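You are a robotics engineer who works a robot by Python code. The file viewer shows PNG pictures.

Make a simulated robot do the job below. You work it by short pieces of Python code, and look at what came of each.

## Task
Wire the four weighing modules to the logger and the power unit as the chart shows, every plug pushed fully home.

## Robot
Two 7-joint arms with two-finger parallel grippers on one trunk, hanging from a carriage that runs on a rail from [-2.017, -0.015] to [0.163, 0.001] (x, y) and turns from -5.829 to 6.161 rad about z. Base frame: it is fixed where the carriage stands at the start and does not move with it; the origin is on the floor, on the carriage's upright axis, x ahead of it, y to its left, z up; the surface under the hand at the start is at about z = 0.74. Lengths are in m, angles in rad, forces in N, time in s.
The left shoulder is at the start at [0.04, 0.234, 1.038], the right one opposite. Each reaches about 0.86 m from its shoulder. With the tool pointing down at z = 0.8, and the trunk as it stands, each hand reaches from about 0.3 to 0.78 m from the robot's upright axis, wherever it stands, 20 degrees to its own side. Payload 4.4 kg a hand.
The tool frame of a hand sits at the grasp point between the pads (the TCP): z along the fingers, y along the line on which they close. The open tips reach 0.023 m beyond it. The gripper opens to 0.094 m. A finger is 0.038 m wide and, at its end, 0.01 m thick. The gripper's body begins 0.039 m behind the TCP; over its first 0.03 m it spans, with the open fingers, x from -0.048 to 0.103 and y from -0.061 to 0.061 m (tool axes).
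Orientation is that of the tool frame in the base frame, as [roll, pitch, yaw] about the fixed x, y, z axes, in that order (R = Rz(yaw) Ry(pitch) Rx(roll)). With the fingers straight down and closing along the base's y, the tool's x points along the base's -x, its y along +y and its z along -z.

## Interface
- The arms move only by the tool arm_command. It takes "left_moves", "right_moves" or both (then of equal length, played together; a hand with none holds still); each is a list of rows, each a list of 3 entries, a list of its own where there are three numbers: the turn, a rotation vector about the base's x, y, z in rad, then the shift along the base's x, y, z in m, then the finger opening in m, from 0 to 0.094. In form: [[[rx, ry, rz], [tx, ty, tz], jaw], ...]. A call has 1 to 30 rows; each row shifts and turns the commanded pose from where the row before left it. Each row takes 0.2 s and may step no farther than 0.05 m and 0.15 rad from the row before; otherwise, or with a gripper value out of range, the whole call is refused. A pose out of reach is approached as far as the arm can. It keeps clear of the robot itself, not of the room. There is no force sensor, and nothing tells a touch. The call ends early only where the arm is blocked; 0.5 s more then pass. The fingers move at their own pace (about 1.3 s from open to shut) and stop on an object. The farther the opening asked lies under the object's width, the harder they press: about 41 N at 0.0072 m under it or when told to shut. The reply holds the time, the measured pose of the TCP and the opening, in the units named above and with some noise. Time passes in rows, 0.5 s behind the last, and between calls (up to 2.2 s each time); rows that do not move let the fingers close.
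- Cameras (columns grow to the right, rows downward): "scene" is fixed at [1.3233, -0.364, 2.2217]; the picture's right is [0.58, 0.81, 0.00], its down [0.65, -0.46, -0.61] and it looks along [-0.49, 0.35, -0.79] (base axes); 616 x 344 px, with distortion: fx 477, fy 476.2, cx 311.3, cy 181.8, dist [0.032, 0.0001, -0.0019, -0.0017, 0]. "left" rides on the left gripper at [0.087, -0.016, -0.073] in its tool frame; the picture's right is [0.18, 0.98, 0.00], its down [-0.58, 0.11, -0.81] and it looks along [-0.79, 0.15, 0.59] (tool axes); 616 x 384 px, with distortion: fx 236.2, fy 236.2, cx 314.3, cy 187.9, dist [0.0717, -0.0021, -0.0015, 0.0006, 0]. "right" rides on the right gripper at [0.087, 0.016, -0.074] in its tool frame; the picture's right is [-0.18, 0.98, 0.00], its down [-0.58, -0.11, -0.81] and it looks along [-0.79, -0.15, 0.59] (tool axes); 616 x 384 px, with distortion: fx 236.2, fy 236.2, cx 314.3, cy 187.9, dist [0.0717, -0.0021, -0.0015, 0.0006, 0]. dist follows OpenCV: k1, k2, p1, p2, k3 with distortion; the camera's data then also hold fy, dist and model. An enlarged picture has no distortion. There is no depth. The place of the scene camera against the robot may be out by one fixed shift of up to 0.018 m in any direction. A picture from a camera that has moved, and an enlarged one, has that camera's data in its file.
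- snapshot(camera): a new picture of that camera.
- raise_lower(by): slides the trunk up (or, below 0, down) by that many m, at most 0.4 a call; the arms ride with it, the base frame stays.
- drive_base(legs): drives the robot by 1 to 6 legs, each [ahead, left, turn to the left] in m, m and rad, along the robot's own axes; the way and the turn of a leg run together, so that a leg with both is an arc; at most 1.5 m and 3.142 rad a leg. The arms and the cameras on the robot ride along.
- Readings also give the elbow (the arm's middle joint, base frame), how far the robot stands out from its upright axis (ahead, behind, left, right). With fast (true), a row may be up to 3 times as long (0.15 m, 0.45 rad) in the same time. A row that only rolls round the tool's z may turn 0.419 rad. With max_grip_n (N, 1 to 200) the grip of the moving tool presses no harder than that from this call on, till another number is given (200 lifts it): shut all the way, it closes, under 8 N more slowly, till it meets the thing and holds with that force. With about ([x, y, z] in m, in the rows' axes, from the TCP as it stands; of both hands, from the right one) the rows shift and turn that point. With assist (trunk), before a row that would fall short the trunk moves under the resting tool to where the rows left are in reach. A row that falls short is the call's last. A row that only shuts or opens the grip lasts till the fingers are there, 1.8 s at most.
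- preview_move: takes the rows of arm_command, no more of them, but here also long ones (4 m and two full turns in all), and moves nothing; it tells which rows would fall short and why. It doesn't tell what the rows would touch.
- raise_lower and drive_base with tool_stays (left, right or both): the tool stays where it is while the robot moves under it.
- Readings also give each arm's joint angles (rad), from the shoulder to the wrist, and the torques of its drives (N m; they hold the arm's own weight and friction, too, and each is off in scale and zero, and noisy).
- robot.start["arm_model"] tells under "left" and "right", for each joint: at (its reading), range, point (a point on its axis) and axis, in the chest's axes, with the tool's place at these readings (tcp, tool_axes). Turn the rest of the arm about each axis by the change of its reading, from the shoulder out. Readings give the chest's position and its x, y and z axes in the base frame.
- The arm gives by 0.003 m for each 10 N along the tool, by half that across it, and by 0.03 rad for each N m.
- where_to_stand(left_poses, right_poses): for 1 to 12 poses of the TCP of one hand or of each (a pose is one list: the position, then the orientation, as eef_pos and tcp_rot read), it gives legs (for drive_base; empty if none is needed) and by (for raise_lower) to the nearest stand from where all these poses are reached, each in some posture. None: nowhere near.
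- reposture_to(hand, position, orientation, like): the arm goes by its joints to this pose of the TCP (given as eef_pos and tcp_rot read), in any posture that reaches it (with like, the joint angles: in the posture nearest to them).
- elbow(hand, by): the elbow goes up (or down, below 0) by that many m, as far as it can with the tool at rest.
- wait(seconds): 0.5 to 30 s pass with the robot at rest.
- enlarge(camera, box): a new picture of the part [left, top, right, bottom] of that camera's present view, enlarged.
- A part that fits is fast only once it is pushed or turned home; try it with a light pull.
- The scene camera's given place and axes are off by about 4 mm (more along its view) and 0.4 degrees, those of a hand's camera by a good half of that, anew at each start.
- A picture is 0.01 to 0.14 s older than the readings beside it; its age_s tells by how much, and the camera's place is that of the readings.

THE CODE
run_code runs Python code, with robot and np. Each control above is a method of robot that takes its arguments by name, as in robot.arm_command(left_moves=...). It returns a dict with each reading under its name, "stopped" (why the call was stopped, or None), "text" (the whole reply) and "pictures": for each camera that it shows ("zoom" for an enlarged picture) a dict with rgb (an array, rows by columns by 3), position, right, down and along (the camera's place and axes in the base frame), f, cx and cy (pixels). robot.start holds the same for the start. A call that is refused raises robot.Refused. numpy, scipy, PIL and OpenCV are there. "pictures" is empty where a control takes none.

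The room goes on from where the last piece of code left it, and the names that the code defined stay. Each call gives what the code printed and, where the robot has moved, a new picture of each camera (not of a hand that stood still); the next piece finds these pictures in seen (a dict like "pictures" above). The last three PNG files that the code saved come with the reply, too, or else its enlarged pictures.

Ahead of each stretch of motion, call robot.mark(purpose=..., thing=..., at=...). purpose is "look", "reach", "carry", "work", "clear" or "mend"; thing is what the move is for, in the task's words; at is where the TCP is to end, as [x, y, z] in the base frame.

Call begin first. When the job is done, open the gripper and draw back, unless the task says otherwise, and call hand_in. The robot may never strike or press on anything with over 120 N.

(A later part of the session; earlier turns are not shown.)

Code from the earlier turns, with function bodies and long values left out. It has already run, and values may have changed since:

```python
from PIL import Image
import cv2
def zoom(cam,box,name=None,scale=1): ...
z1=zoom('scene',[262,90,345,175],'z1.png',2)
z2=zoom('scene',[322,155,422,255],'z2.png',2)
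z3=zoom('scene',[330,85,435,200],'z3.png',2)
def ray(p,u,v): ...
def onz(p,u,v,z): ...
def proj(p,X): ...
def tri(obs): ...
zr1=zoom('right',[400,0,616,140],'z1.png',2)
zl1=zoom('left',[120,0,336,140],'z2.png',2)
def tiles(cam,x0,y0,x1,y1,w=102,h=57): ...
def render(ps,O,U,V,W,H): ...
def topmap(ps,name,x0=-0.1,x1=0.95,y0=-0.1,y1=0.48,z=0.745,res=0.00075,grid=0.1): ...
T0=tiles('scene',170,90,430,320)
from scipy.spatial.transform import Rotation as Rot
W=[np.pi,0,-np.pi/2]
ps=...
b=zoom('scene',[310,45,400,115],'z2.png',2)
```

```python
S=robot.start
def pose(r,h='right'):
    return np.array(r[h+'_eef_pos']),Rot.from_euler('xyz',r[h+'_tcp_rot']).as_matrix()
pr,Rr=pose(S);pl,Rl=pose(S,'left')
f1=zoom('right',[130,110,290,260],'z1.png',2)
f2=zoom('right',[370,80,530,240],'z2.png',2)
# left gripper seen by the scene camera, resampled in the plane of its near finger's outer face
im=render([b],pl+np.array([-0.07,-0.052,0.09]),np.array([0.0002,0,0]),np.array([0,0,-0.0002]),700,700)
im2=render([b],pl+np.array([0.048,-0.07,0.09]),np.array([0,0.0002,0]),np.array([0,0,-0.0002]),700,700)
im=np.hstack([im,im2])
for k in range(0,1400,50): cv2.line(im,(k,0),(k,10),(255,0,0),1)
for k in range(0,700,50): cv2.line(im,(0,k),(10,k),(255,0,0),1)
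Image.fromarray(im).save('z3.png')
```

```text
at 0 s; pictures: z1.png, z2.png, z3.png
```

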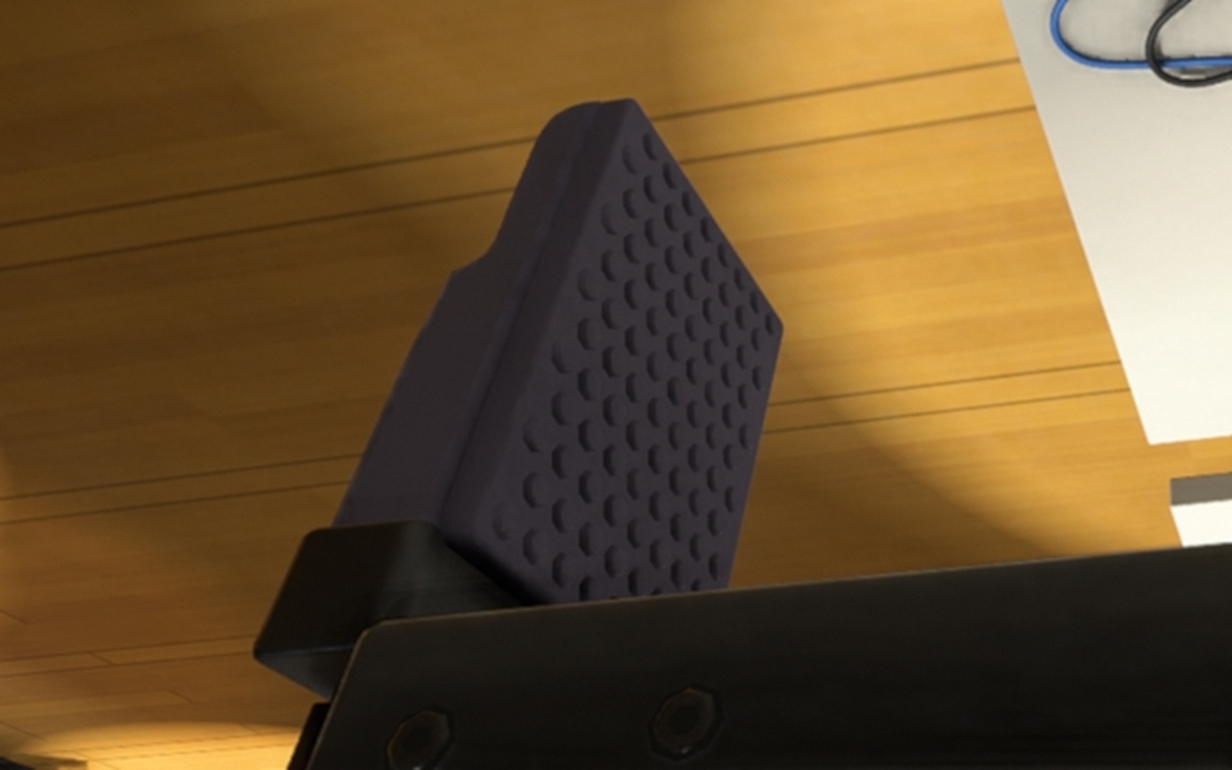

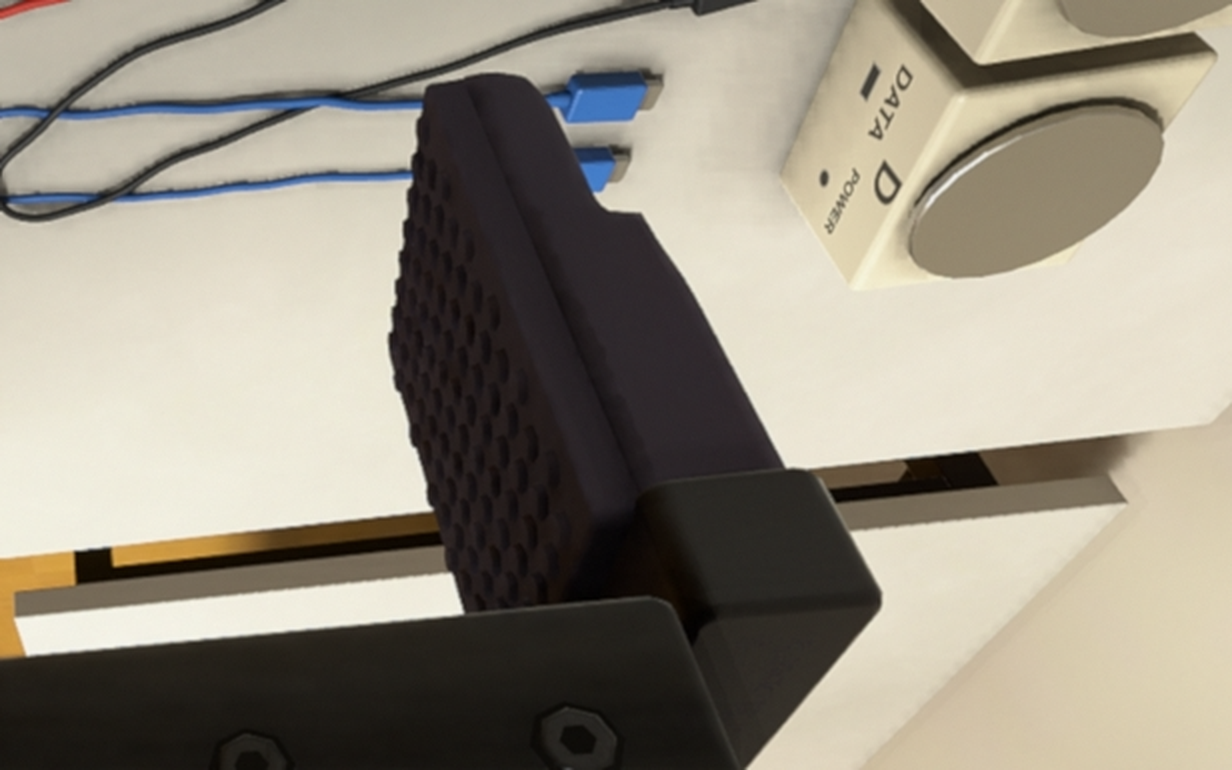

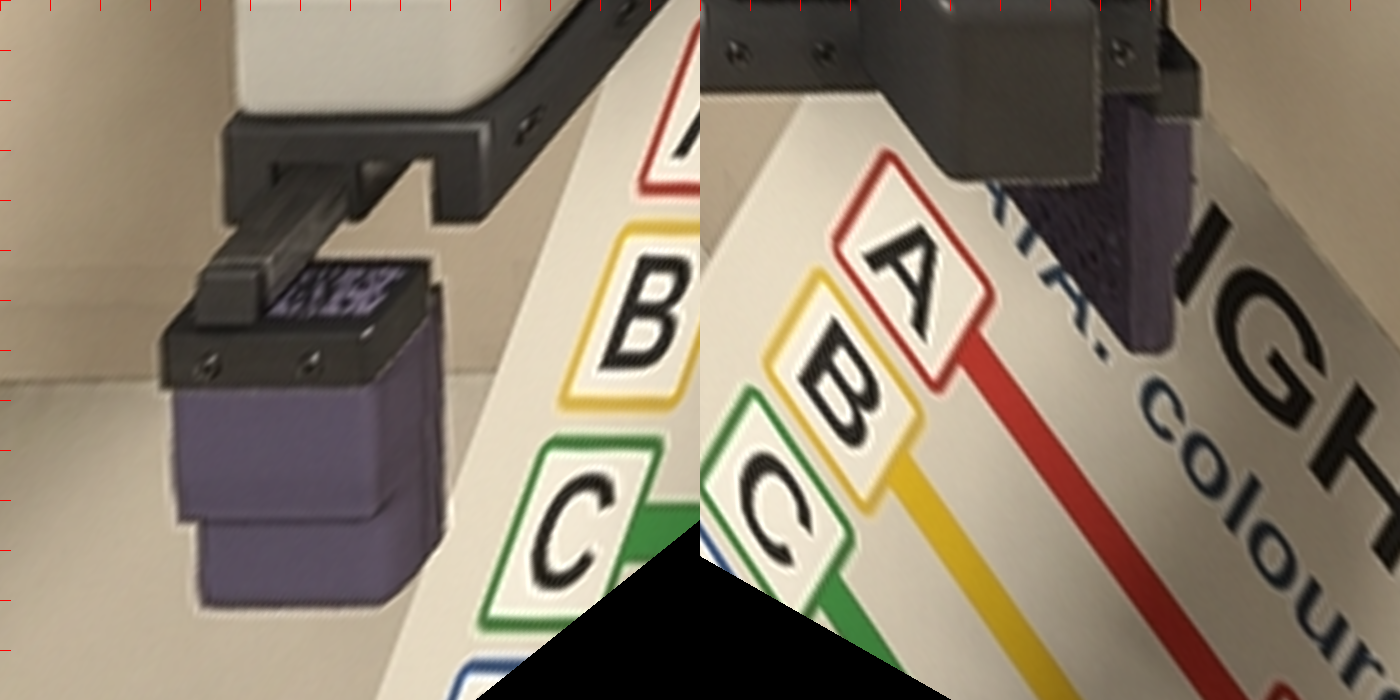

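```python
def intool(p,u,v,pp,R,axis,val):
    o,d=ray(p,u,v);o=R.T@(o-pp);d=R.T@d;return o+d*(val-o[axis])/d[axis]
for u,v in [(635,100),(783,325),(475,510)]: print(intool(f1,u/2,v/2,pr,Rr,1,-0.047))
for u,v in [(425,88),(390,340)]: print(intool(f2,u/2,v/2,pr,Rr,1,0.047))
for u,v in [(635,100),(545,130),(497,245),(452,272),(335,525)]: print(intool(f1,u/2,v/2,pr,Rr,0,0.019))
for u,v in [(425,88),(535,85),(603,207),(640,215),(785,468)]: print(intool(f2,u/2,v/2,pr,Rr,0,0.019))
from scipy.optimize import least_squares
AM=S['arm_model']
def fk(h,q):
    m=AM[h];R=np.eye(3);t=np.zeros(3);pts=[]
    for i in range(7):
        a=np.array(m['axis'][i]);p=np.array(m['point'][i]);pts.append(R@p+t)
        Ri=Rot.from_rotvec(a/np.linalg.norm(a)*(q[i]-m['at'][i])).as_matrix()
        t=t+R@(p-Ri@p);R=R@Ri
    return R@np.array(m['tcp'])+t,R@np.array(m['tool_axes']).T,np.array(pts)
def ik(h,P,R,q0,base):
    bx,hd,bz=base;Rb=Rot.from_euler('z',hd).as_matrix();o=np.array([bx,0,bz])
    Pl=Rb.T@(np.array(P)-o);Rl=Rb.T@R
    rg=np.array(AM[h]['range']);q0=np.clip(q0,rg[:,0]+1e-3,rg[:,1]-1e-3)
    def f(q):
        p,r,_=fk(h,q);return np.r_[(p-Pl)*10,Rot.from_matrix(r@Rl.T).as_rotvec()*2,(q-q0)*0.01]
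    s=least_squares(f,q0,bounds=(rg[:,0],rg[:,1]))
    p,r,pts=fk(h,s.x)
    return s.x,np.linalg.norm(s.fun[:6])/10,pts@Rb.T+o
RW=Rot.from_euler('xyz',W).as_matrix()
for base in [(0.16,1.05,1.2),(0.16,0.8,1.2),(0.16,1.3,1.24)]:
    print(base)
    q=np.array(AM['right']['at'])
    for P in [(0.5,0.28,0.95),(0.5,0.28,0.765),(0.81,0.32,0.79),(0.81,0.24,0.9),(0.4,0.22,0.765),(0.4,0.22,0.9),(0.2,0.23,0.765),(0.2,0.23,0.9),(0.02,0.32,0.79),(0.02,0.25,0.9)]:
        q,e,pts=ik('right',P,RW,q,base);print(P,np.round(q,2),round(e,4),np.round(pts[3],2))
```

```text
[ 0.0203 -0.047   0.0158]
[-0.013  -0.047   0.0157]
[ 0.0211 -0.047  -0.0292]
[0.0039 0.047  0.0386]
[-0.0359  0.047   0.039 ]
[ 0.019  -0.0482  0.0176]
[ 0.019  -0.0569  0.0151]
[ 0.019  -0.0568  0.0002]
[ 0.019  -0.0602 -0.0025]
[ 0.019  -0.0606 -0.0278]
[0.019  0.0408 0.0179]
[0.019  0.0496 0.0159]
[ 0.019   0.0503 -0.0007]
[ 0.019   0.0526 -0.0022]
[ 0.019   0.0534 -0.0275]
(0.16, 1.05, 1.2)
(0.5, 0.28, 0.95) [ 1.27  0.76 -1.49  2.15  1.32 -1.58  0.86] 0.0 [0.73 0.04 1.12]
(0.5, 0.28, 0.765) [ 1.01  0.68 -1.66  1.87  1.   -1.3   0.77] 0.0 [0.7  0.04 1.03]
(0.81, 0.32, 0.79) [ 1.09  0.76 -1.45  1.06  1.37 -1.22 -0.21] 0.0 [0.72 0.03 1.07]
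(0.81, 0.24, 0.9) [ 1.18  1.08 -1.41  1.52  1.4  -1.38 -0.09] 0.0 [ 0.75 -0.07  1.13]
(0.4, 0.22, 0.765) [ 0.73  0.6  -1.52  2.09  0.76 -1.54  0.96] 0.0 [0.65 0.02 0.96]
(0.4, 0.22, 0.9) [ 0.91  0.6  -1.37  2.34  1.05 -1.79  1.11] 0.0 [0.68 0.05 1.01]
(0.2, 0.23, 0.765) [ 0.68  0.1  -1.66  1.93  0.67 -1.71  1.28] 0.0 [0.51 0.12 0.91]
(0.2, 0.23, 0.9) [ 0.8   0.02 -1.49  2.16  0.92 -2.01  1.44] 0.0 [0.5  0.17 0.94]
(0.02, 0.32, 0.79) [ 0.6  -0.4  -1.57  1.36  0.6  -1.7   1.16] 0.0113 [0.32 0.17 0.92]
(0.02, 0.25, 0.9) [ 0.67 -0.4  -1.57  1.75  0.75 -1.97  1.43] 0.013 [0.33 0.18 0.94]
(0.16, 0.8, 1.2)
(0.5, 0.28, 0.95) [ 1.32  0.45 -1.53  1.95  1.33 -1.59  0.71] 0.0 [0.69 0.01 1.11]
(0.5, 0.28, 0.765) [ 1.07  0.39 -1.7   1.67  1.06 -1.32  0.61] 0.0 [0.66 0.01 1.02]
(0.81, 0.32, 0.79) [ 1.17  0.28 -1.46  0.58  1.36 -1.25 -0.46] 0.0 [0.65 0.06 1.06]
(0.81, 0.24, 0.9) [ 1.27  0.68 -1.44  1.25  1.37 -1.44 -0.2 ] 0.0 [ 0.72 -0.07  1.11]
(0.4, 0.22, 0.765) [ 0.81  0.38 -1.58  1.94  0.81 -1.56  0.79] 0.0 [ 0.62 -0.02  0.95]
(0.4, 0.22, 0.9) [ 0.98  0.37 -1.43  2.18  1.06 -1.8   0.94] 0.0 [0.64 0.01 1.  ]
(0.2, 0.23, 0.765) [ 0.7  -0.05 -1.74  1.82  0.7  -1.69  1.12] 0.0 [0.48 0.07 0.91]
(0.2, 0.23, 0.9) [ 0.8  -0.13 -1.55  2.05  0.91 -1.99  1.26] 0.0 [0.48 0.11 0.95]
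(0.02, 0.32, 0.79) [ 0.36 -0.4  -1.57  1.45  0.37 -1.68  0.9 ] 0.048 [0.31 0.07 0.89]
(0.02, 0.25, 0.9) [ 0.36 -0.4  -1.58  1.8   0.43 -2.01  1.06] 0.0454 [0.31 0.07 0.89]
(0.16, 1.3, 1.24)
(0.5, 0.28, 0.95) [ 1.19  1.07 -1.57  2.3   1.21 -1.45  0.98] 0.0 [0.75 0.08 1.16]
(0.5, 0.28, 0.765) [ 0.91  0.92 -1.71  1.94  0.9  -1.14  0.94] 0.0 [0.72 0.09 1.08]
(0.81, 0.32, 0.79) [ 0.94  1.09 -1.48  1.22  1.45 -1.03 -0.12] 0.0 [0.75 0.05 1.12]
(0.81, 0.24, 0.9) [ 1.    1.43 -1.44  1.65  1.45 -1.15 -0.03] 0.0 [ 0.77 -0.05  1.2 ]
(0.4, 0.22, 0.765) [ 0.57  0.8  -1.48  2.13  0.64 -1.41  1.1 ] 0.0 [0.68 0.06 1.  ]
(0.4, 0.22, 0.9) [ 0.74  0.85 -1.37  2.44  0.89 -1.68  1.22] 0.0 [0.7  0.09 1.05]
(0.2, 0.23, 0.765) [ 0.57  0.27 -1.59  1.94  0.56 -1.65  1.37] 0.0 [0.52 0.15 0.93]
(0.2, 0.23, 0.9) [ 0.68  0.21 -1.44  2.23  0.78 -1.98  1.51] 0.0 [0.51 0.19 0.95]
(0.02, 0.32, 0.79) [ 0.66 -0.26 -1.55  1.35  0.65 -1.62  1.31] 0.0 [0.33 0.22 0.96]
(0.02, 0.25, 0.9) [ 0.66 -0.27 -1.51  1.75  0.7  -1.95  1.54] 0.0 [0.33 0.22 0.96]
at 0 s; pictures: none, as the robot has not moved
```

```python
print('table back edge',onz(z2,960/2,135/2,0.74),onz(z2,1200/2,345/2,0.74), onz(b,60/2,180/2,0.74),onz(b,300/2,400/2,0.74))
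print('chart',onz(z2,750/2,320/2,0.74),onz(z2,990/2,185/2,0.74))
o,d=ray(z3,910/2,332/2);print('chart top right',o+d*(0.665-o[0])/d[0])
RL=Rot.from_euler('y',-np.radians(28)).as_matrix()@Rl
print(RL)
HD=1.4
base=(0.16,HD,1.288)
q=np.array(AM['left']['at'])
for P in [(-0.19,0.286,1.046),(-0.24,0.286,1.02)]:
    q1,e,pts=ik('left',P,RL,q,base);print(P,np.round(q1,2),round(e,4),np.round(pts[3],2))
q=np.array(AM['right']['at'])
for P in [(0.5,0.28,0.95),(0.5,0.28,0.765),(0.81,0.32,0.79),(0.81,0.24,0.9),(0.4,0.22,0.765),(0.4,0.22,0.9),(0.2,0.23,0.765),(0.2,0.23,0.9),(0.02,0.32,0.79),(0.02,0.25,0.9),(0.02,0.25,0.76)]:
    q,e,pts=ik('right',P,RW,q,base);print(P,np.round(q,2),round(e,4),np.round(pts[3],2))
```

```text
table back edge [0.6242 0.6715 0.74  ] [0.807  0.6766 0.74  ] [-0.2198  0.6645  0.74  ] [-0.0242  0.665   0.74  ]
chart [0.652  0.4879 0.74  ] [0.6605 0.6603 0.74  ]
chart top right [0.665  0.6078 1.0171]
[[-0.8825 -0.0008  0.4704]
 [-0.0006  1.      0.0006]
 [-0.4704  0.0002 -0.8825]]
(-0.19, 0.286, 1.046) [ 2.22  2.19 -2.32  2.43  1.62 -1.47 -1.03] 0.0 [-0.4  -0.01  1.15]
(-0.24, 0.286, 1.02) [ 2.2   2.26 -2.29  2.29  1.61 -1.52 -1.24] 0.0 [-0.39 -0.03  1.14]
(0.5, 0.28, 0.95) [ 1.12  1.17 -1.67  2.3   1.08 -1.31  1.03] 0.0 [0.75 0.1  1.21]
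(0.5, 0.28, 0.765) [ 0.83  0.95 -1.77  1.87  0.82 -1.    1.02] 0.0 [0.71 0.12 1.12]
(0.81, 0.32, 0.79) [ 0.81  1.14 -1.49  1.16  1.52 -0.88 -0.15] 0.0 [0.74 0.08 1.16]
(0.81, 0.24, 0.9) [ 0.84  1.51 -1.46  1.63  1.48 -0.95 -0.03] 0.0 [ 0.77 -0.02  1.25]
(0.4, 0.22, 0.765) [ 0.44  0.83 -1.45  2.04  0.56 -1.3   1.14] 0.0 [0.67 0.08 1.04]
(0.4, 0.22, 0.9) [ 0.58  0.93 -1.36  2.4   0.75 -1.57  1.23] 0.0 [0.7  0.09 1.08]
(0.2, 0.23, 0.765) [ 0.46  0.32 -1.53  1.85  0.47 -1.55  1.35] 0.0 [0.51 0.14 0.96]
(0.2, 0.23, 0.9) [ 0.56  0.3  -1.43  2.19  0.63 -1.9   1.47] 0.0 [0.51 0.18 0.98]
(0.02, 0.32, 0.79) [ 0.58 -0.2  -1.49  1.29  0.56 -1.54  1.29] 0.0 [0.33 0.21 0.99]
(0.02, 0.25, 0.9) [ 0.57 -0.18 -1.48  1.72  0.58 -1.89  1.5 ] 0.0 [0.34 0.21 0.98]
(0.02, 0.25, 0.76) [ 0.48 -0.16 -1.59  1.37  0.48 -1.53  1.4 ] 0.0 [0.34 0.18 0.96]
at 0 s; pictures: none, as the robot has not moved
```

```python
w1=zoom('scene',[420,230,580,344],'z1.png',2)
w2=zoom('right',[450,140,616,384],'z2.png',2)
w3=zoom('scene',[150,0,400,130],'z3.png',2)
```

```text
at 0 s; pictures: z1.png, z2.png, z3.png
```

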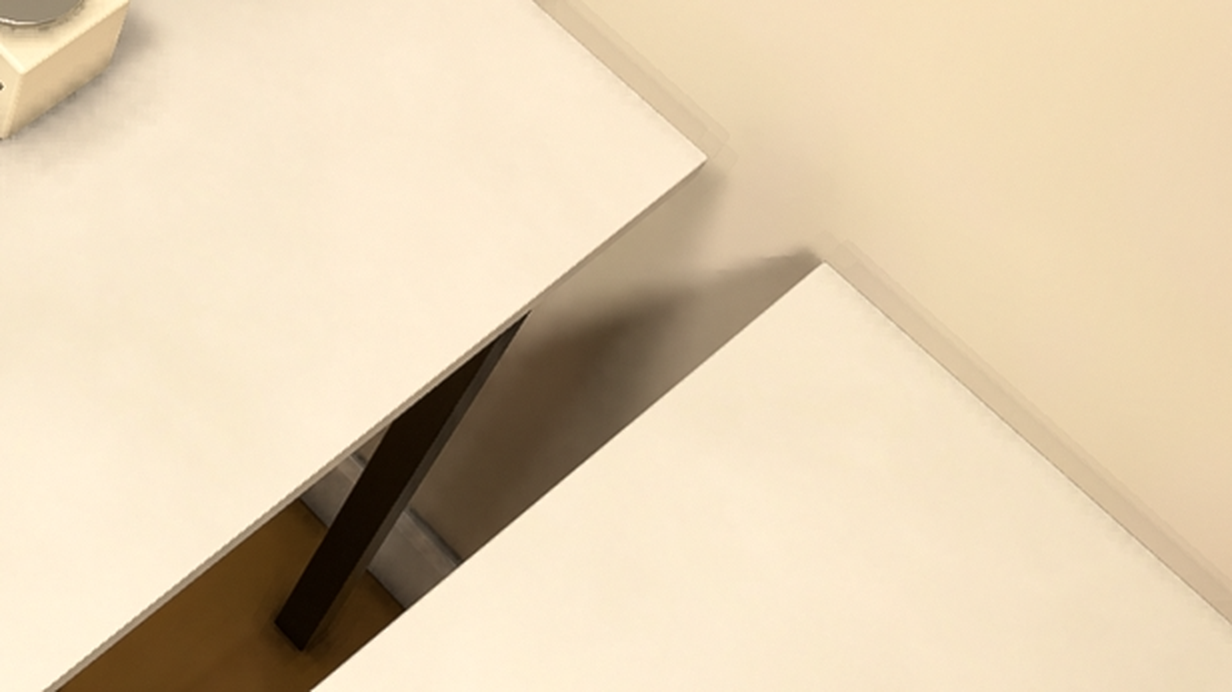

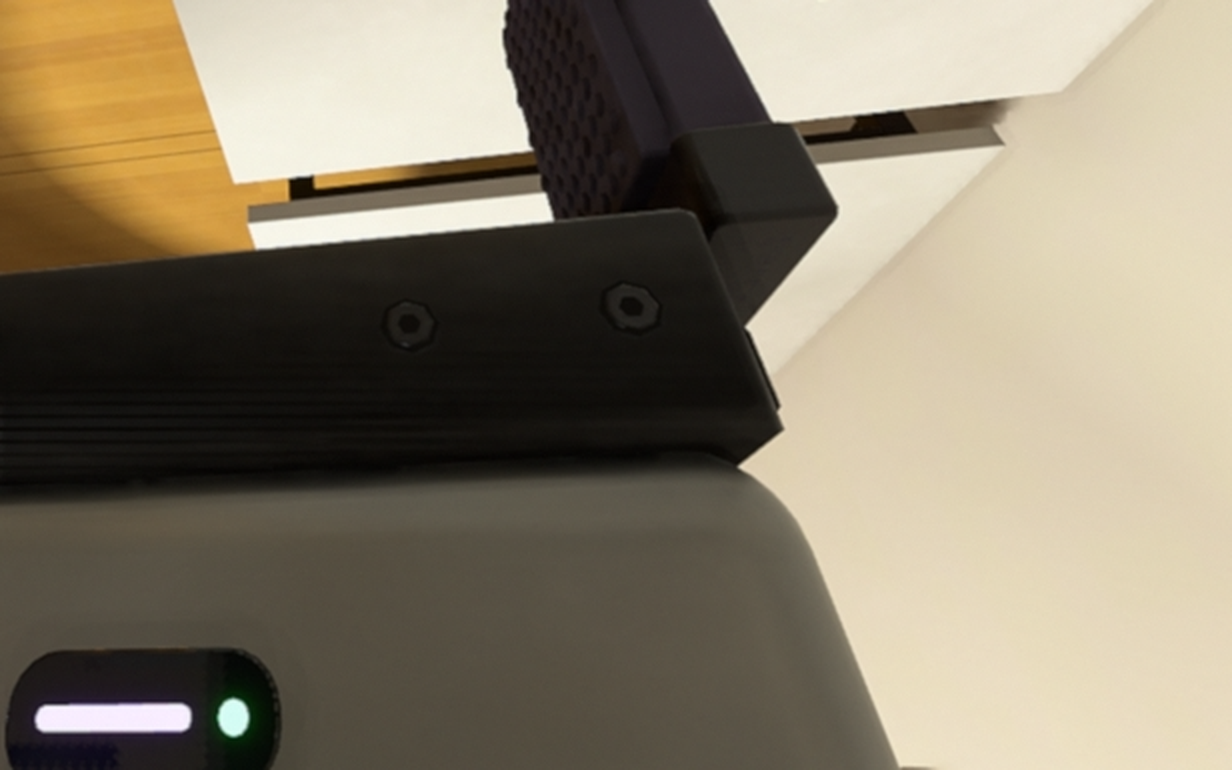

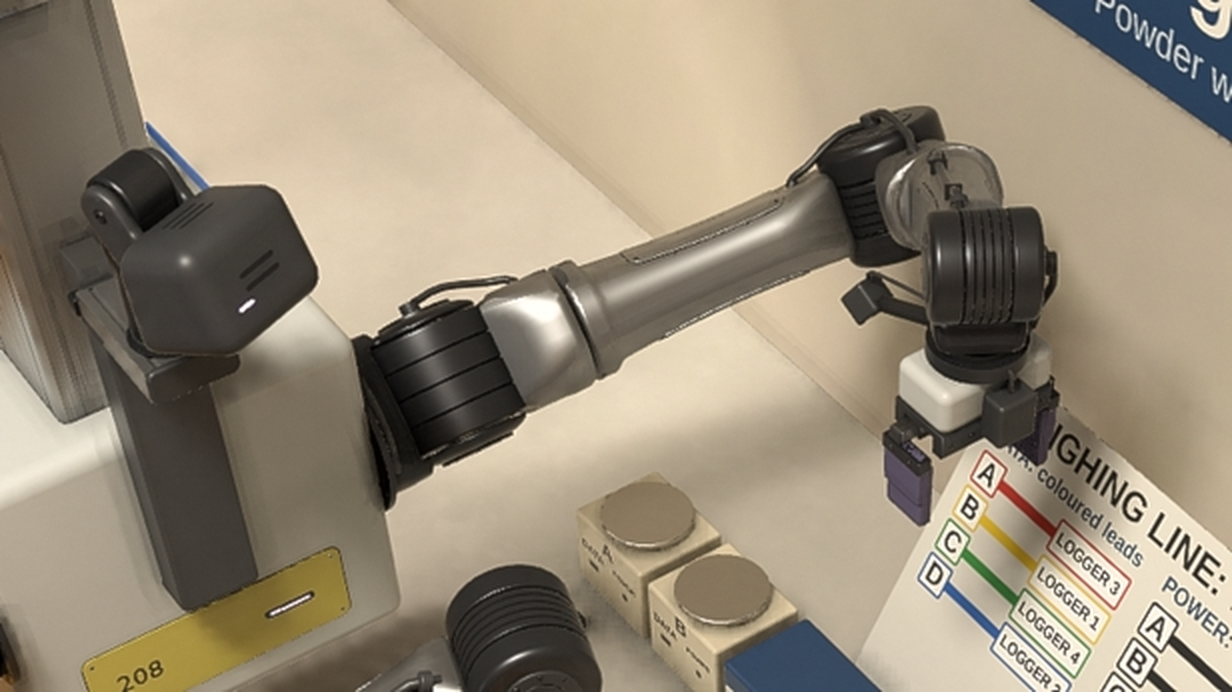

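```python
print(onz(w1,390/2,595/2,0),onz(w1,312/2,510/2,0),onz(w1,706/2,158/2,0.74),onz(w1,300/2,650/2,0))
def rows_to(p0,R0,way,jaw0,vmax=0.04,wmax=0.12,ease=True):
    """way: list of (pos,R,jaw); smooth path through way points, as rows"""
    P=[np.array(p0)]+[np.array(w[0],float) for w in way];Rs=[R0]+[w[1] for w in way];J=[jaw0]+[w[2] for w in way]
    rows=[]
    for i in range(len(way)):
        d=P[i+1]-P[i];rv=Rot.from_matrix(Rs[i+1]@Rs[i].T).as_rotvec()
        v=way[i][3] if len(way[i])>3 else vmax
        n=max(1,int(np.ceil(np.linalg.norm(d)/v-1e-9)),int(np.ceil(np.linalg.norm(rv)/wmax)))
        for k in range(n): rows.append([(rv/n).tolist(),(d/n).tolist(),float(J[i+1])])
    return rows
def Rz(a): return Rot.from_euler('z',a).as_matrix()
def same(p0,R0,p1,R1,n,jaw):
    d=np.array(p1)-p0;rv=Rot.from_matrix(R1@R0.T).as_rotvec()
    return [[(rv/n).tolist(),(d/n).tolist(),jaw]]*n
L=same(pl,Rl,(0.37,0.29,0.97),Rz(-0.6)@Rl,11,0.094)
Rr_=same(pr,Rr,(0.36,-0.36,0.95),Rz(-HD)@RW,11,0.094)
print(robot.preview_move(left_moves=L,right_moves=Rr_)['text'])
q=np.array(AM['left']['at'])
for t in np.linspace(0,1,6):
    q,e,pts=ik('left',pl+t*(np.array((0.37,0.29,0.97))-pl),Rz(-0.6*t)@Rl,q,(0,0,1.038));print(np.round(q,2),round(e,4),np.round(pts[3],3))
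```

```text
[1.0658 0.6982 0.    ] [0.9813 0.6985 0.    ] [1.077  0.6811 0.74  ] [1.0559 0.6097 0.    ]
every row is in reach
[ 2.38  1.37 -1.85  1.89  1.89 -2.01  0.57] 0.0 [0.117 0.596 1.106]
[ 2.34  1.36 -1.86  2.    1.91 -1.93  0.55] 0.0 [0.123 0.595 1.105]
[ 2.3   1.34 -1.87  2.09  1.92 -1.84  0.54] 0.0 [0.133 0.592 1.108]
[ 2.25  1.3  -1.89  2.17  1.91 -1.75  0.52] 0.0 [0.148 0.587 1.112]
[ 2.2   1.24 -1.9   2.24  1.89 -1.66  0.51] 0.0 [0.168 0.578 1.118]
[ 2.14  1.16 -1.91  2.3   1.86 -1.57  0.5 ] 0.0 [0.195 0.566 1.124]
at 0 s; pictures: scene
```

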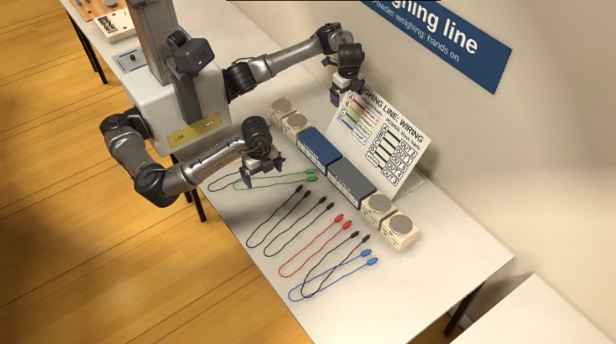

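```python
L=same(pl,Rl,(0.39,0.25,1.03),Rz(-0.7)@Rl,11,0.094)
Rr_=same(pr,Rr,(0.32,-0.42,0.99),Rz(-HD)@RW,11,0.094)
pv=robot.preview_move(left_moves=L,right_moves=Rr_)['text'];print(pv)
if 'every row' in pv:
    robot.mark(purpose='reach',thing='leads: take a stand facing the units',at=[0.63,0.24,0.99])
    r=robot.arm_command(left_moves=L,right_moves=Rr_);print(r['text'])
    r=robot.raise_lower(by=0.25,tool_stays='both');print(r['text'])
```

```text
every row is in reach
clock: 2.7
left_eef_pos: [0.3878, 0.2498, 1.029]
left_tcp_rot: [-3.14, -0.001, 2.443]
left_gripper_width: 0.0939
left_joint angles: [2.178, 1.007, -1.803, 2.183, 1.995, -1.627, 0.45]
left_joint torques: [13.99, -5.2, 8.21, -3.75, 0.08, -0.09, 0.0]
left_elbow: [0.2301, 0.533, 1.1607]
right_eef_pos: [0.3175, -0.4192, 0.9904]
right_tcp_rot: [3.139, 0.002, -2.969]
right_gripper_width: 0.0942
right_joint angles: [1.778, 1.564, -1.388, 2.276, 1.836, -1.861, 0.579]
right_joint torques: [9.95, -2.35, 8.66, -1.52, 0.0, 0.06, -0.09]
right_elbow: [0.0721, -0.6083, 1.0525]
left joints allow a turn about the tool's z of: [3.491, -2.618]
right joints allow a turn about the tool's z of: [2.269, -3.491]
trunk travel left (down, up): [-0.175, 0.595]
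robot x, y, heading: [-0.0018, -0.0002, -0.002]
stands out: [0.442, 0.094, 0.606, 0.679]
chest position: [0.0001, -0.0007, 1.0368]
chest axes: [[1.0, 0.0002, -0.0001], [-0.0002, 1.0, -0.0002], [0.0001, 0.0002, 1.0]]
clock: 7.0
left_eef_pos: [0.3889, 0.2505, 1.0293]
left_tcp_rot: [-3.14, -0.001, 2.443]
left_gripper_width: 0.0939
left_joint angles: [1.719, 0.984, -2.08, 2.244, 1.389, -1.22, 0.571]
left_joint torques: [16.25, -1.24, 8.0, 0.97, 0.09, -0.08, -0.04]
left_elbow: [0.2694, 0.5308, 1.3081]
right_eef_pos: [0.3198, -0.4176, 0.9886]
right_tcp_rot: [3.14, 0.002, -2.97]
right_gripper_width: 0.0942
right_joint angles: [1.337, 1.536, -1.799, 2.25, 1.26, -1.22, 0.597]
right_joint torques: [10.28, 3.85, 9.2, 2.12, 0.22, -0.02, -0.17]
right_elbow: [0.0791, -0.6083, 1.2711]
trunk travel left (down, up): [-0.425, 0.345]
robot x, y, heading: [-0.0017, -0.0002, -0.002]
stands out: [0.443, 0.094, 0.607, 0.679]
chest position: [-0.0005, 0.0001, 1.288]
chest axes: [[1.0, 0.0, 0.0001], [0.0, 1.0, 0.0], [-0.0001, 0.0, 1.0]]
at 7 s; pictures: scene, right, left
```

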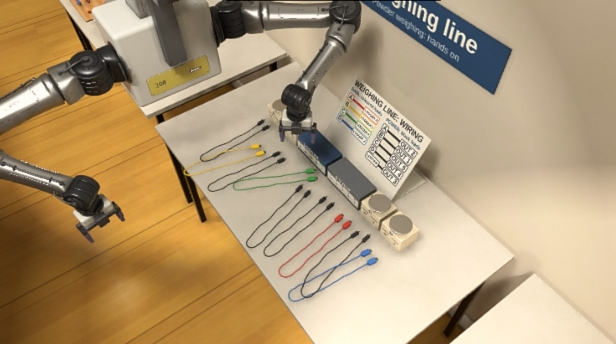

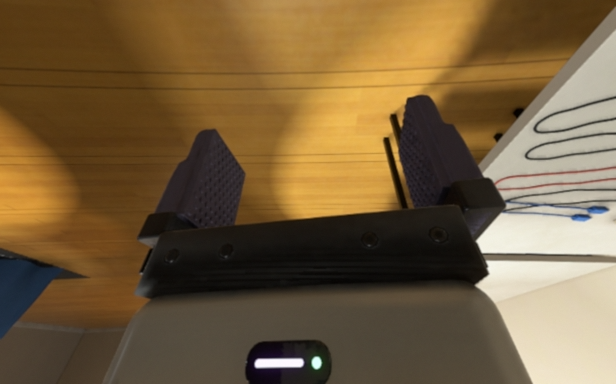

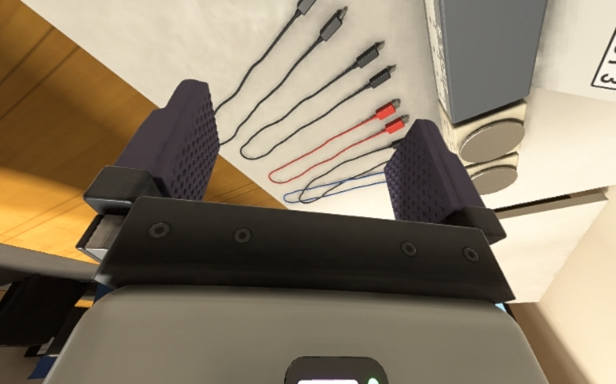

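```python
T1=tiles('scene',170,90,430,320)
topmap(T1,'top.png');
zl2=zoom('left',[290,0,560,200],'z2.png',2)
```

```text
at 7 s; pictures: top.png, z2.png
```

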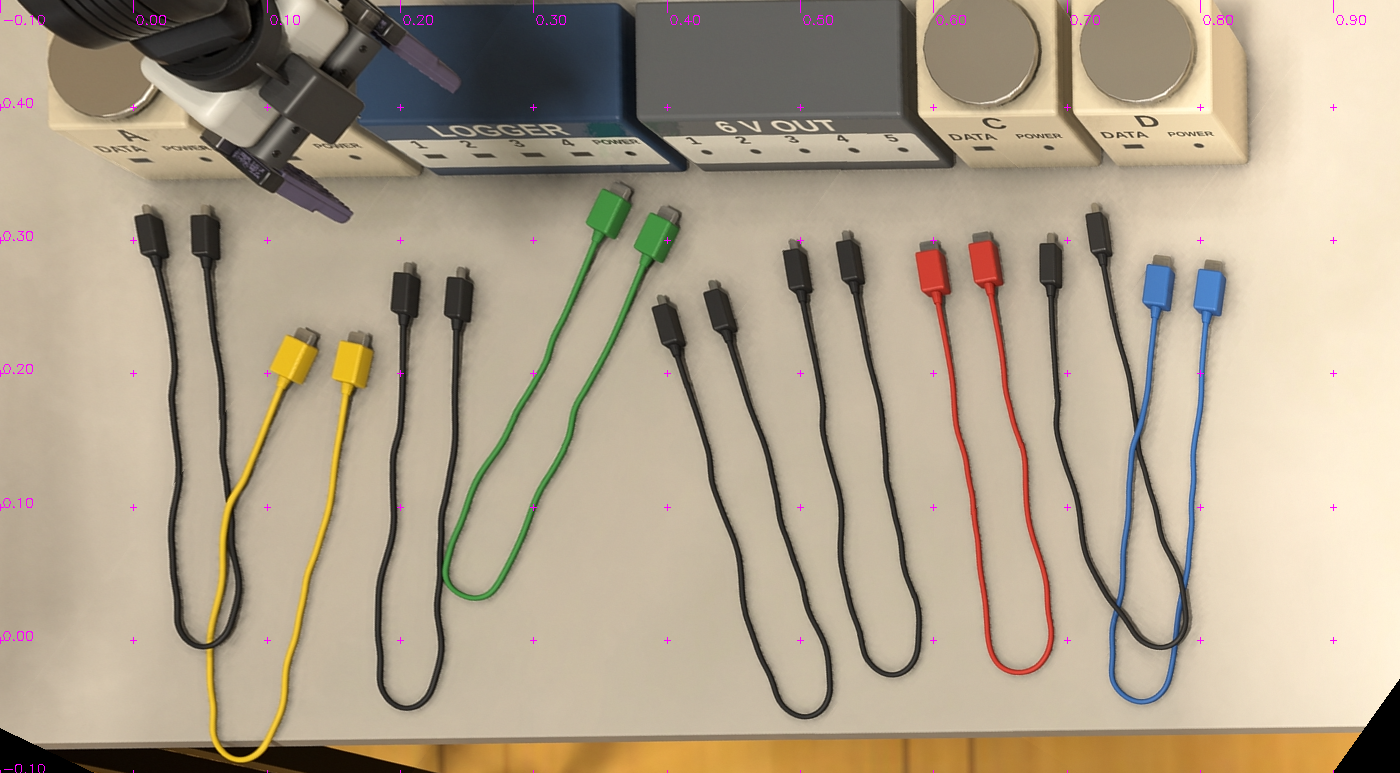

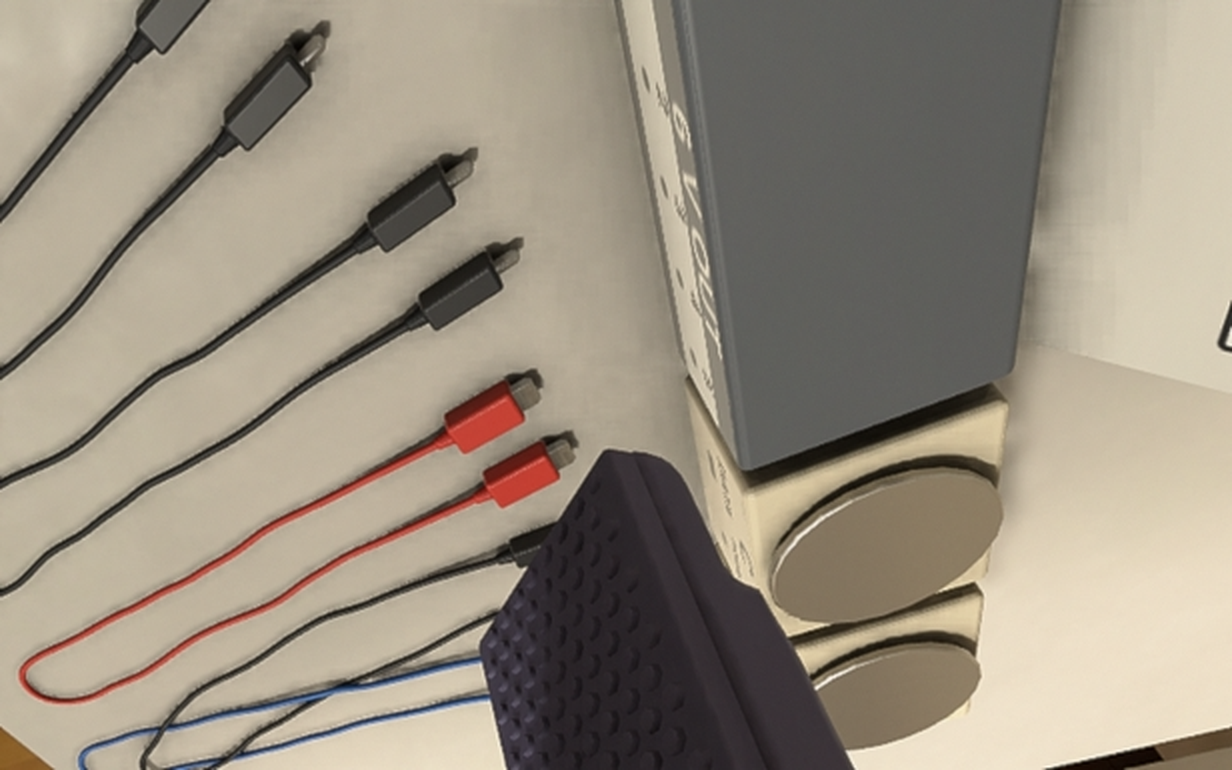

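```python
robot.mark(purpose='reach',thing='leads: take a stand facing the units',at=[0.63,0.24,0.99])
r=robot.elbow(hand='left',by=-0.14);print(r['left_elbow'],r['left_joint angles'],r['stopped'])
if np.hypot(*r['left_elbow'][:2])<0.59:
    r=robot.drive_base(legs=[[0.1595,0.0012,0],[0,0,HD]]);print(r['text'])
```

```text
[0.2288, 0.5392, 1.1626] [0.93, 1.002, -1.129, 2.246, 1.241, -1.684, 0.449] None
clock: 13.9
left_eef_pos: [-0.0244, 0.426, 1.029]
left_tcp_rot: [-3.14, 0.0, -2.443]
left_gripper_width: 0.0939
left_joint angles: [0.93, 1.002, -1.131, 2.246, 1.243, -1.684, 0.45]
left_joint torques: [14.61, 5.34, 7.84, 2.0, 0.01, -0.09, 0.01]
left_elbow: [-0.3289, 0.3197, 1.1643]
right_eef_pos: [0.6227, 0.2433, 0.9887]
right_tcp_rot: [-3.141, 0.002, -1.571]
right_gripper_width: 0.0942
right_joint angles: [1.363, 1.536, -1.824, 2.251, 1.264, -1.222, 0.597]
right_joint torques: [10.06, 3.34, 8.98, 2.47, 0.02, 0.17, -0.11]
right_elbow: [0.769, -0.0222, 1.2728]
trunk travel left (down, up): [-0.425, 0.345]
robot x, y, heading: [0.1546, 0.0017, 1.4]
stands out: [0.443, 0.094, 0.609, 0.679]
chest position: [0.1571, 0.0013, 1.2883]
chest axes: [[0.1716, 0.9852, 0.0], [-0.9852, 0.1716, -0.0001], [-0.0001, 0.0, 1.0]]
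at 14 s; pictures: scene, right, left
```

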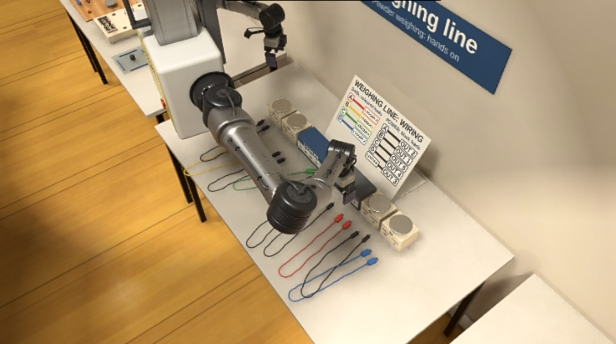

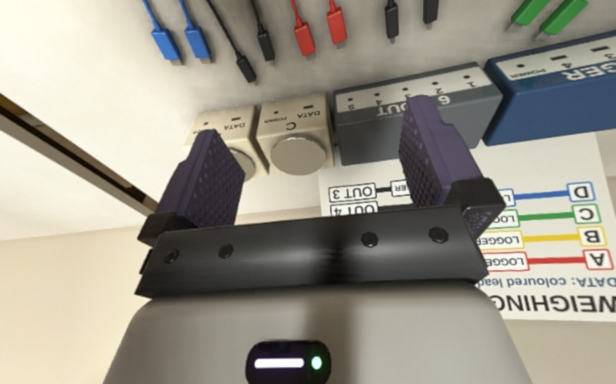

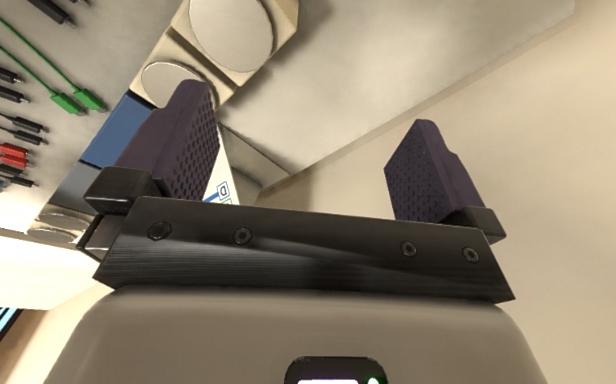

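```python
for i in range(5):
    s=robot.snapshot(camera='right');p=s['pictures']['right']
    print(p['position'],p['along'],p['right'],[k for k in s.keys()] if i==0 else '', s.get('right_eef_pos'))
print(s['text'])
def up(p,name,scale=2,rot=True):
    im=Image.fromarray(p['rgb']);im=im.resize((int(im.width*scale),int(im.height*scale)),Image.LANCZOS);im.save(name)
va=zoom('right',[170,20,340,140],'z1.png',2)
vb=zoom('right',[330,10,500,130],'z2.png',2)
vc=zoom('right',[450,0,616,110],'z3.png',2)
for z in (va,vb,vc): print(z['position'],z['along'],z['f'],z['cx'],z['cy'])
```

```text
[0.6086 0.1543 1.0622] [ 0.1476  0.7932 -0.5907] [-0.9831  0.1829 -0.0001] ['stopped', 'text', 'taken', 'pictures'] None
[0.6086 0.1543 1.0622] [ 0.1476  0.7932 -0.5907] [-0.9831  0.1829 -0.0001]  None
[0.6086 0.1543 1.0622] [ 0.1476  0.7932 -0.5907] [-0.9831  0.1829 -0.0001]  None
[0.6086 0.1543 1.0622] [ 0.1476  0.7932 -0.5907] [-0.9831  0.1829 -0.0001]  None
[0.6086 0.1543 1.0622] [ 0.1476  0.7932 -0.5907] [-0.9831  0.1829 -0.0001]  None
taken
[0.6086 0.1543 1.0622] [ 0.1476  0.7932 -0.5907] 787.8 499.5 539.9
[0.6086 0.1543 1.0622] [ 0.1476  0.7932 -0.5907] 785.6 -12.4 568.5
[0.6086 0.1543 1.0622] [ 0.1476  0.7932 -0.5907] 855.5 -419.3 639.6
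at 14 s; pictures: z1.png, z2.png, z3.png
```

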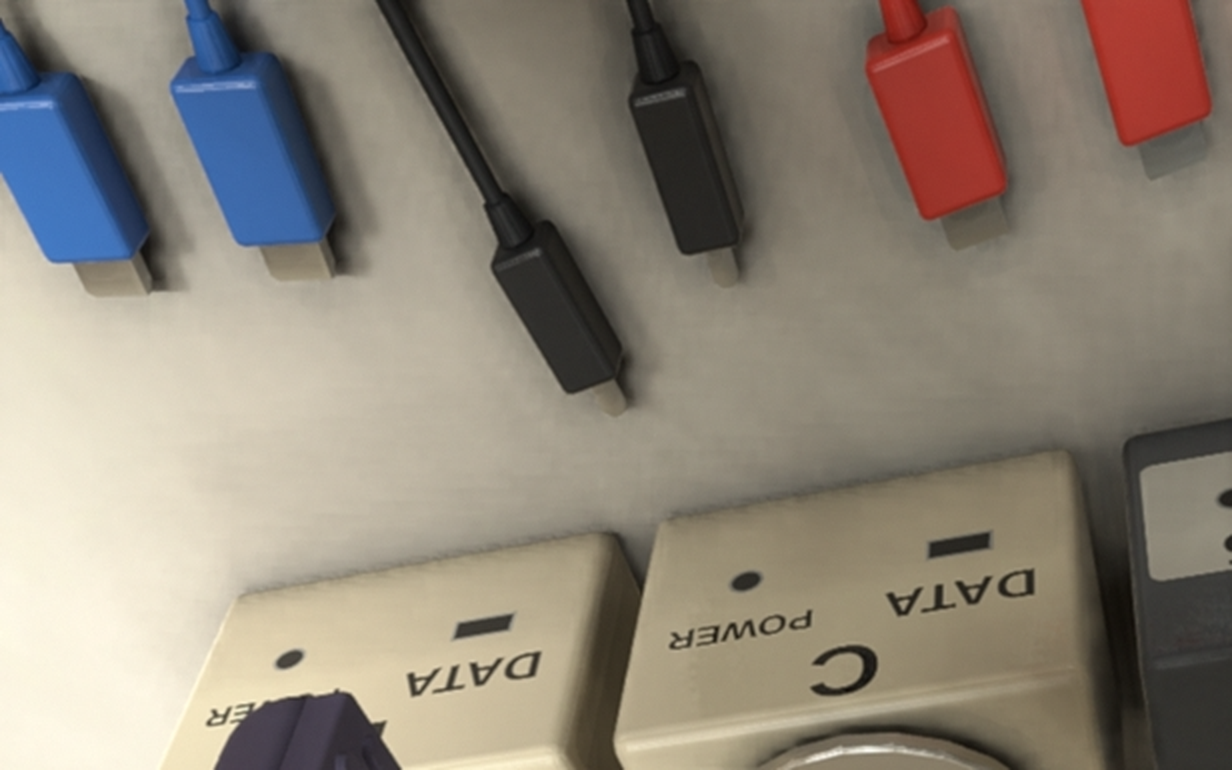

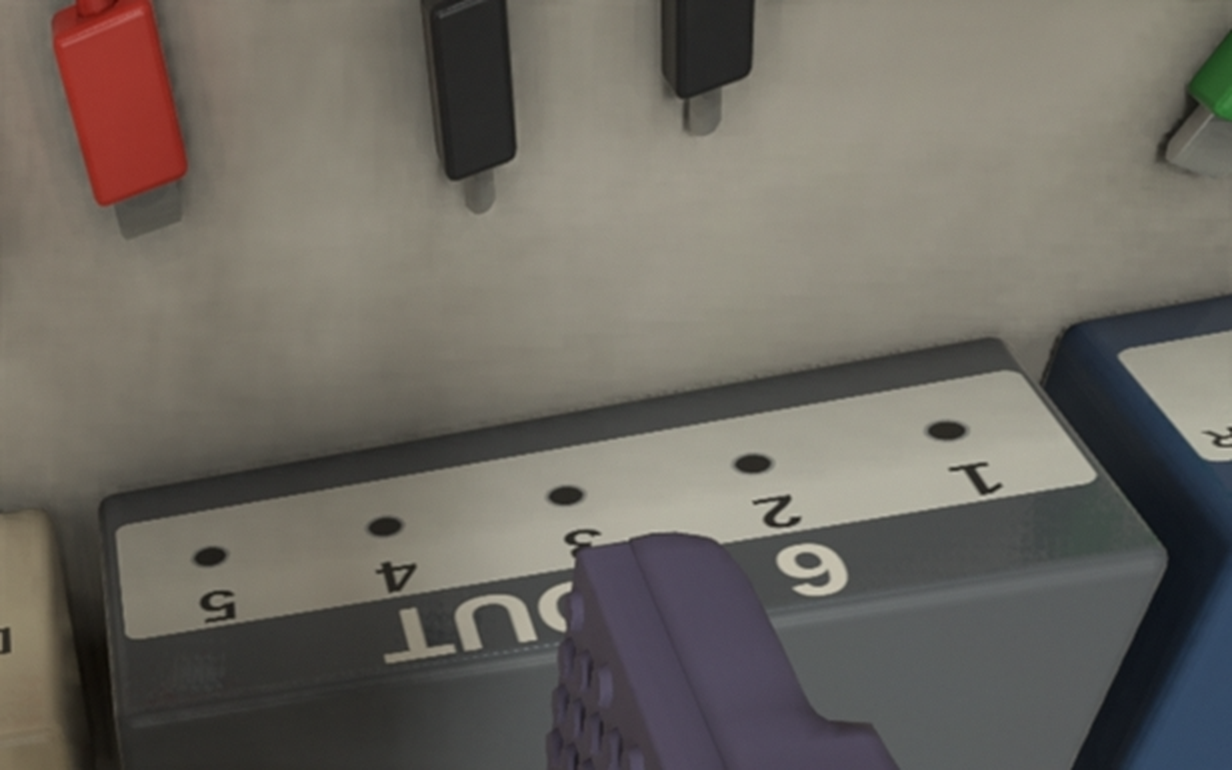

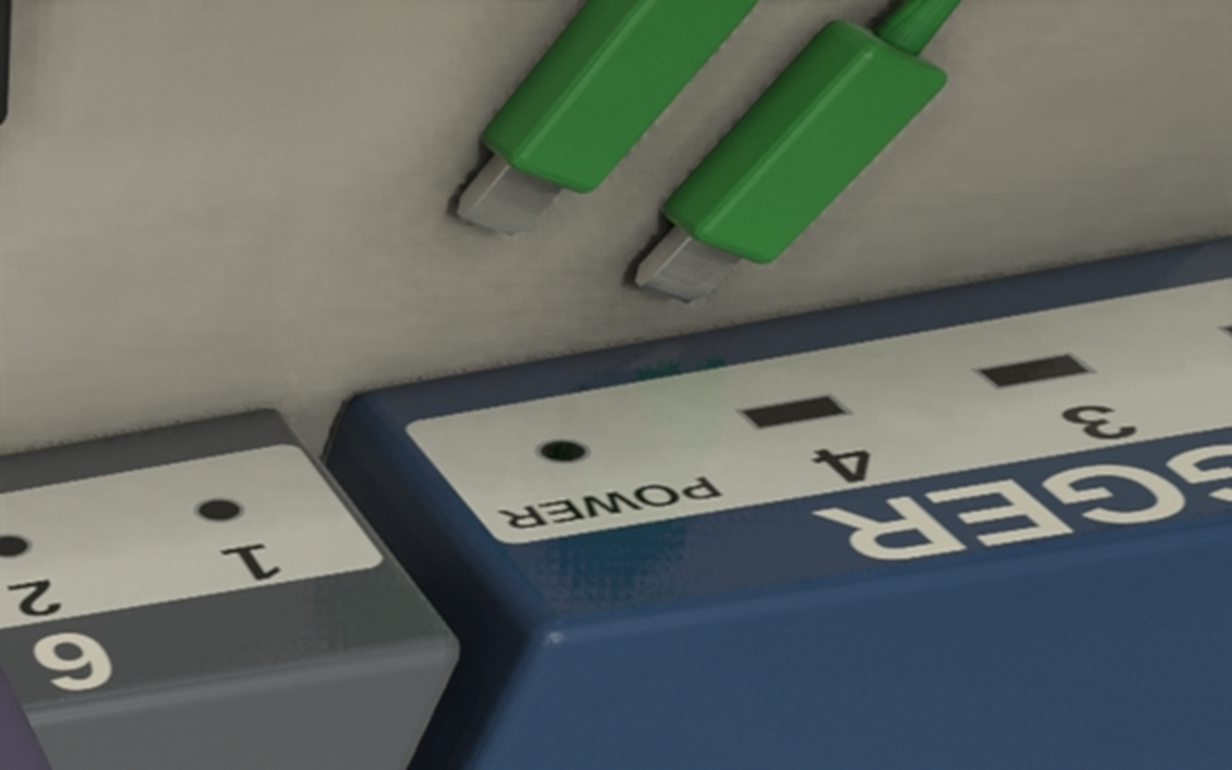

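```python
PORT={'Ad':0.0268,'Ap':0.0747,'Bd':0.1359,'Bp':0.1831,'L1':0.243,'L2':0.2786,'L3':0.3144,'L4':0.3511,'Lp':0.3864,'O1':0.4431,'O2':0.4791,'O3':0.5145,'O4':0.5509,'O5':0.5874,'Cd':0.6463,'Cp':0.6945,'Dd':0.7575,'Dp':0.8052}
PORT={k:np.array([x+0.004,0.349+0.005*x,0.771]) for k,x in PORT.items()}
def isdata(k): return k[1] in 'd' or (k[0]=='L' and k[1]!='p')
OBS=[]  # (view id, cam, pose dict, name, xn, yn)
def campose(p): return {k:np.array(p[k],float) for k in('position','right','down','along')}
def normxy(p,u,v):
    o,d=ray(p,u,v);return np.array([d@p['right'],d@p['down']])/(d@p['along'])
def addobs(vid,cam,p,name,u,v): OBS.append((vid,cam,campose(p),name,normxy(p,u,v)))
def blob(p,X,data,half=0.011,res=0.0001):
    n=int(2*half/res);O=X+np.array([-half,0,half])
    im=render([p],O,np.array([res,0,0]),np.array([0,0,-res]),n,n)
    g=cv2.GaussianBlur(im.astype(np.float32).mean(2),(0,0),1.5)
    valid=im.sum(2)>0
    if valid.mean()<0.7: return None,im
    bg=np.percentile(g[valid],70);lo=np.percentile(g[valid],1.5)
    m=((g<(bg+lo)/2)&valid).astype(np.uint8)
    m=cv2.morphologyEx(m,cv2.MORPH_OPEN,cv2.getStructuringElement(cv2.MORPH_ELLIPSE,(25,25)))
    k,lab,st,ce=cv2.connectedComponentsWithStats(m);best=None
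    for i in range(1,k):
        w,h,a=st[i,2]*res*1e3,st[i,3]*res*1e3,st[i,4]*res*res*1e6
        ok=(11<w<17.5 and 4<h<8.5) if data else (4.5<w<8.5 and 4.5<h<8.8)
        if ok and st[i,0]>0 and st[i,1]>0 and st[i,0]+st[i,2]<n and st[i,1]+st[i,3]<n: best=(O+np.array([ce[i,0]*res,0,-ce[i,1]*res]),w,h);c=ce[i]
    if best is not None: cv2.drawMarker(im,(int(c[0]),int(c[1])),(255,0,0),cv2.MARKER_CROSS,20)
    return best,im
def sheet(ims,name,per=6):
    if not ims: return
    h,w=ims[0].shape[:2];rows=(len(ims)+per-1)//per
    out=np.zeros((rows*h,min(per,len(ims))*w,3),np.uint8)
    for i,im in enumerate(ims): out[i//per*h:i//per*h+h,i%per*w:i%per*w+w]=im
    Image.fromarray(out).save(name)
def findports(vid,cam,ps,names,guess=None):
    ims=[]
    for k in names:
        X=PORT[k] if guess is None else guess(k)
        cand=[]
        for p in ps:
            uv=proj(p,X);h,w=p['rgb'].shape[:2];cand.append(min(uv[0],w-uv[0],uv[1],h-uv[1]))
        if max(cand)<8: continue
        p=ps[int(np.argmax(cand))]
        b_,im=blob(p,X,isdata(k));cv2.putText(im,k,(3,18),0,0.6,(0,0,255),2);ims.append(im)
        if b_ is not None:
            uv=proj(p,b_[0]);addobs(vid,cam,p,k,*uv);print(k,b_[0],'%.1f x %.1f'%b_[1:])
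    return ims
ims=findports('r1','right',[va,vb,vc],PORT)
ims+=findports('r0','right',[zr1],['Cd','Cp','Dd','Dp'])
def gs(k):
    X=PORT[k];return X+np.array([-0.004,-0.001+0.013*X[0],-0.0028-0.005*X[0]])
ims+=findports('s','scene',T0,PORT,gs)
sheet(ims,'z1.png',7)
```

```text
Lp [0.3978 0.3509 0.7704] 6.7 x 6.6
O1 [0.4534 0.3512 0.7709] 6.9 x 6.7
O2 [0.4891 0.3514 0.7712] 6.8 x 6.6
O3 [0.5248 0.3516 0.7714] 6.8 x 6.7
O4 [0.5604 0.3518 0.7717] 6.9 x 6.8
O5 [0.596  0.3519 0.772 ] 6.8 x 6.7
Cd [0.6542 0.3522 0.7726] 13.3 x 5.8
Cp [0.7015 0.3525 0.7729] 6.7 x 6.5
Dd [0.7625 0.3528 0.7734] 13.2 x 5.9
Dp [0.8096 0.353  0.7737] 6.5 x 6.5
Ad [0.0264 0.3485 0.7685] 14.3 x 6.4
Ap [0.074  0.3494 0.7681] 7.0 x 6.7
Bd [0.1357 0.3505 0.7677] 14.0 x 6.0
Bp [0.1835 0.3513 0.7673] 7.0 x 6.6
L1 [0.2422 0.3524 0.7666] 14.1 x 6.0
L2 [0.2781 0.3531 0.7664] 14.2 x 6.3
L3 [0.3142 0.3537 0.7662] 14.3 x 6.1
L4 [0.3502 0.3544 0.766 ] 14.2 x 6.3
Lp [0.386  0.355  0.7657] 6.9 x 6.5
O1 [0.4422 0.356  0.7654] 7.0 x 6.7
O2 [0.4782 0.3567 0.7652] 7.1 x 6.7
O3 [0.5143 0.3573 0.765 ] 7.0 x 6.7
O4 [0.5504 0.358  0.7648] 7.0 x 6.6
O5 [0.5866 0.3586 0.7639] 6.9 x 6.6
Cd [0.6459 0.3597 0.7637] 14.2 x 6.3
Cp [0.6942 0.3606 0.7631] 6.9 x 6.7
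Dd [0.7567 0.3617 0.7627] 14.0 x 6.3
Dp [0.805  0.3625 0.7623] 7.0 x 6.6
at 14 s; pictures: z1.png
```

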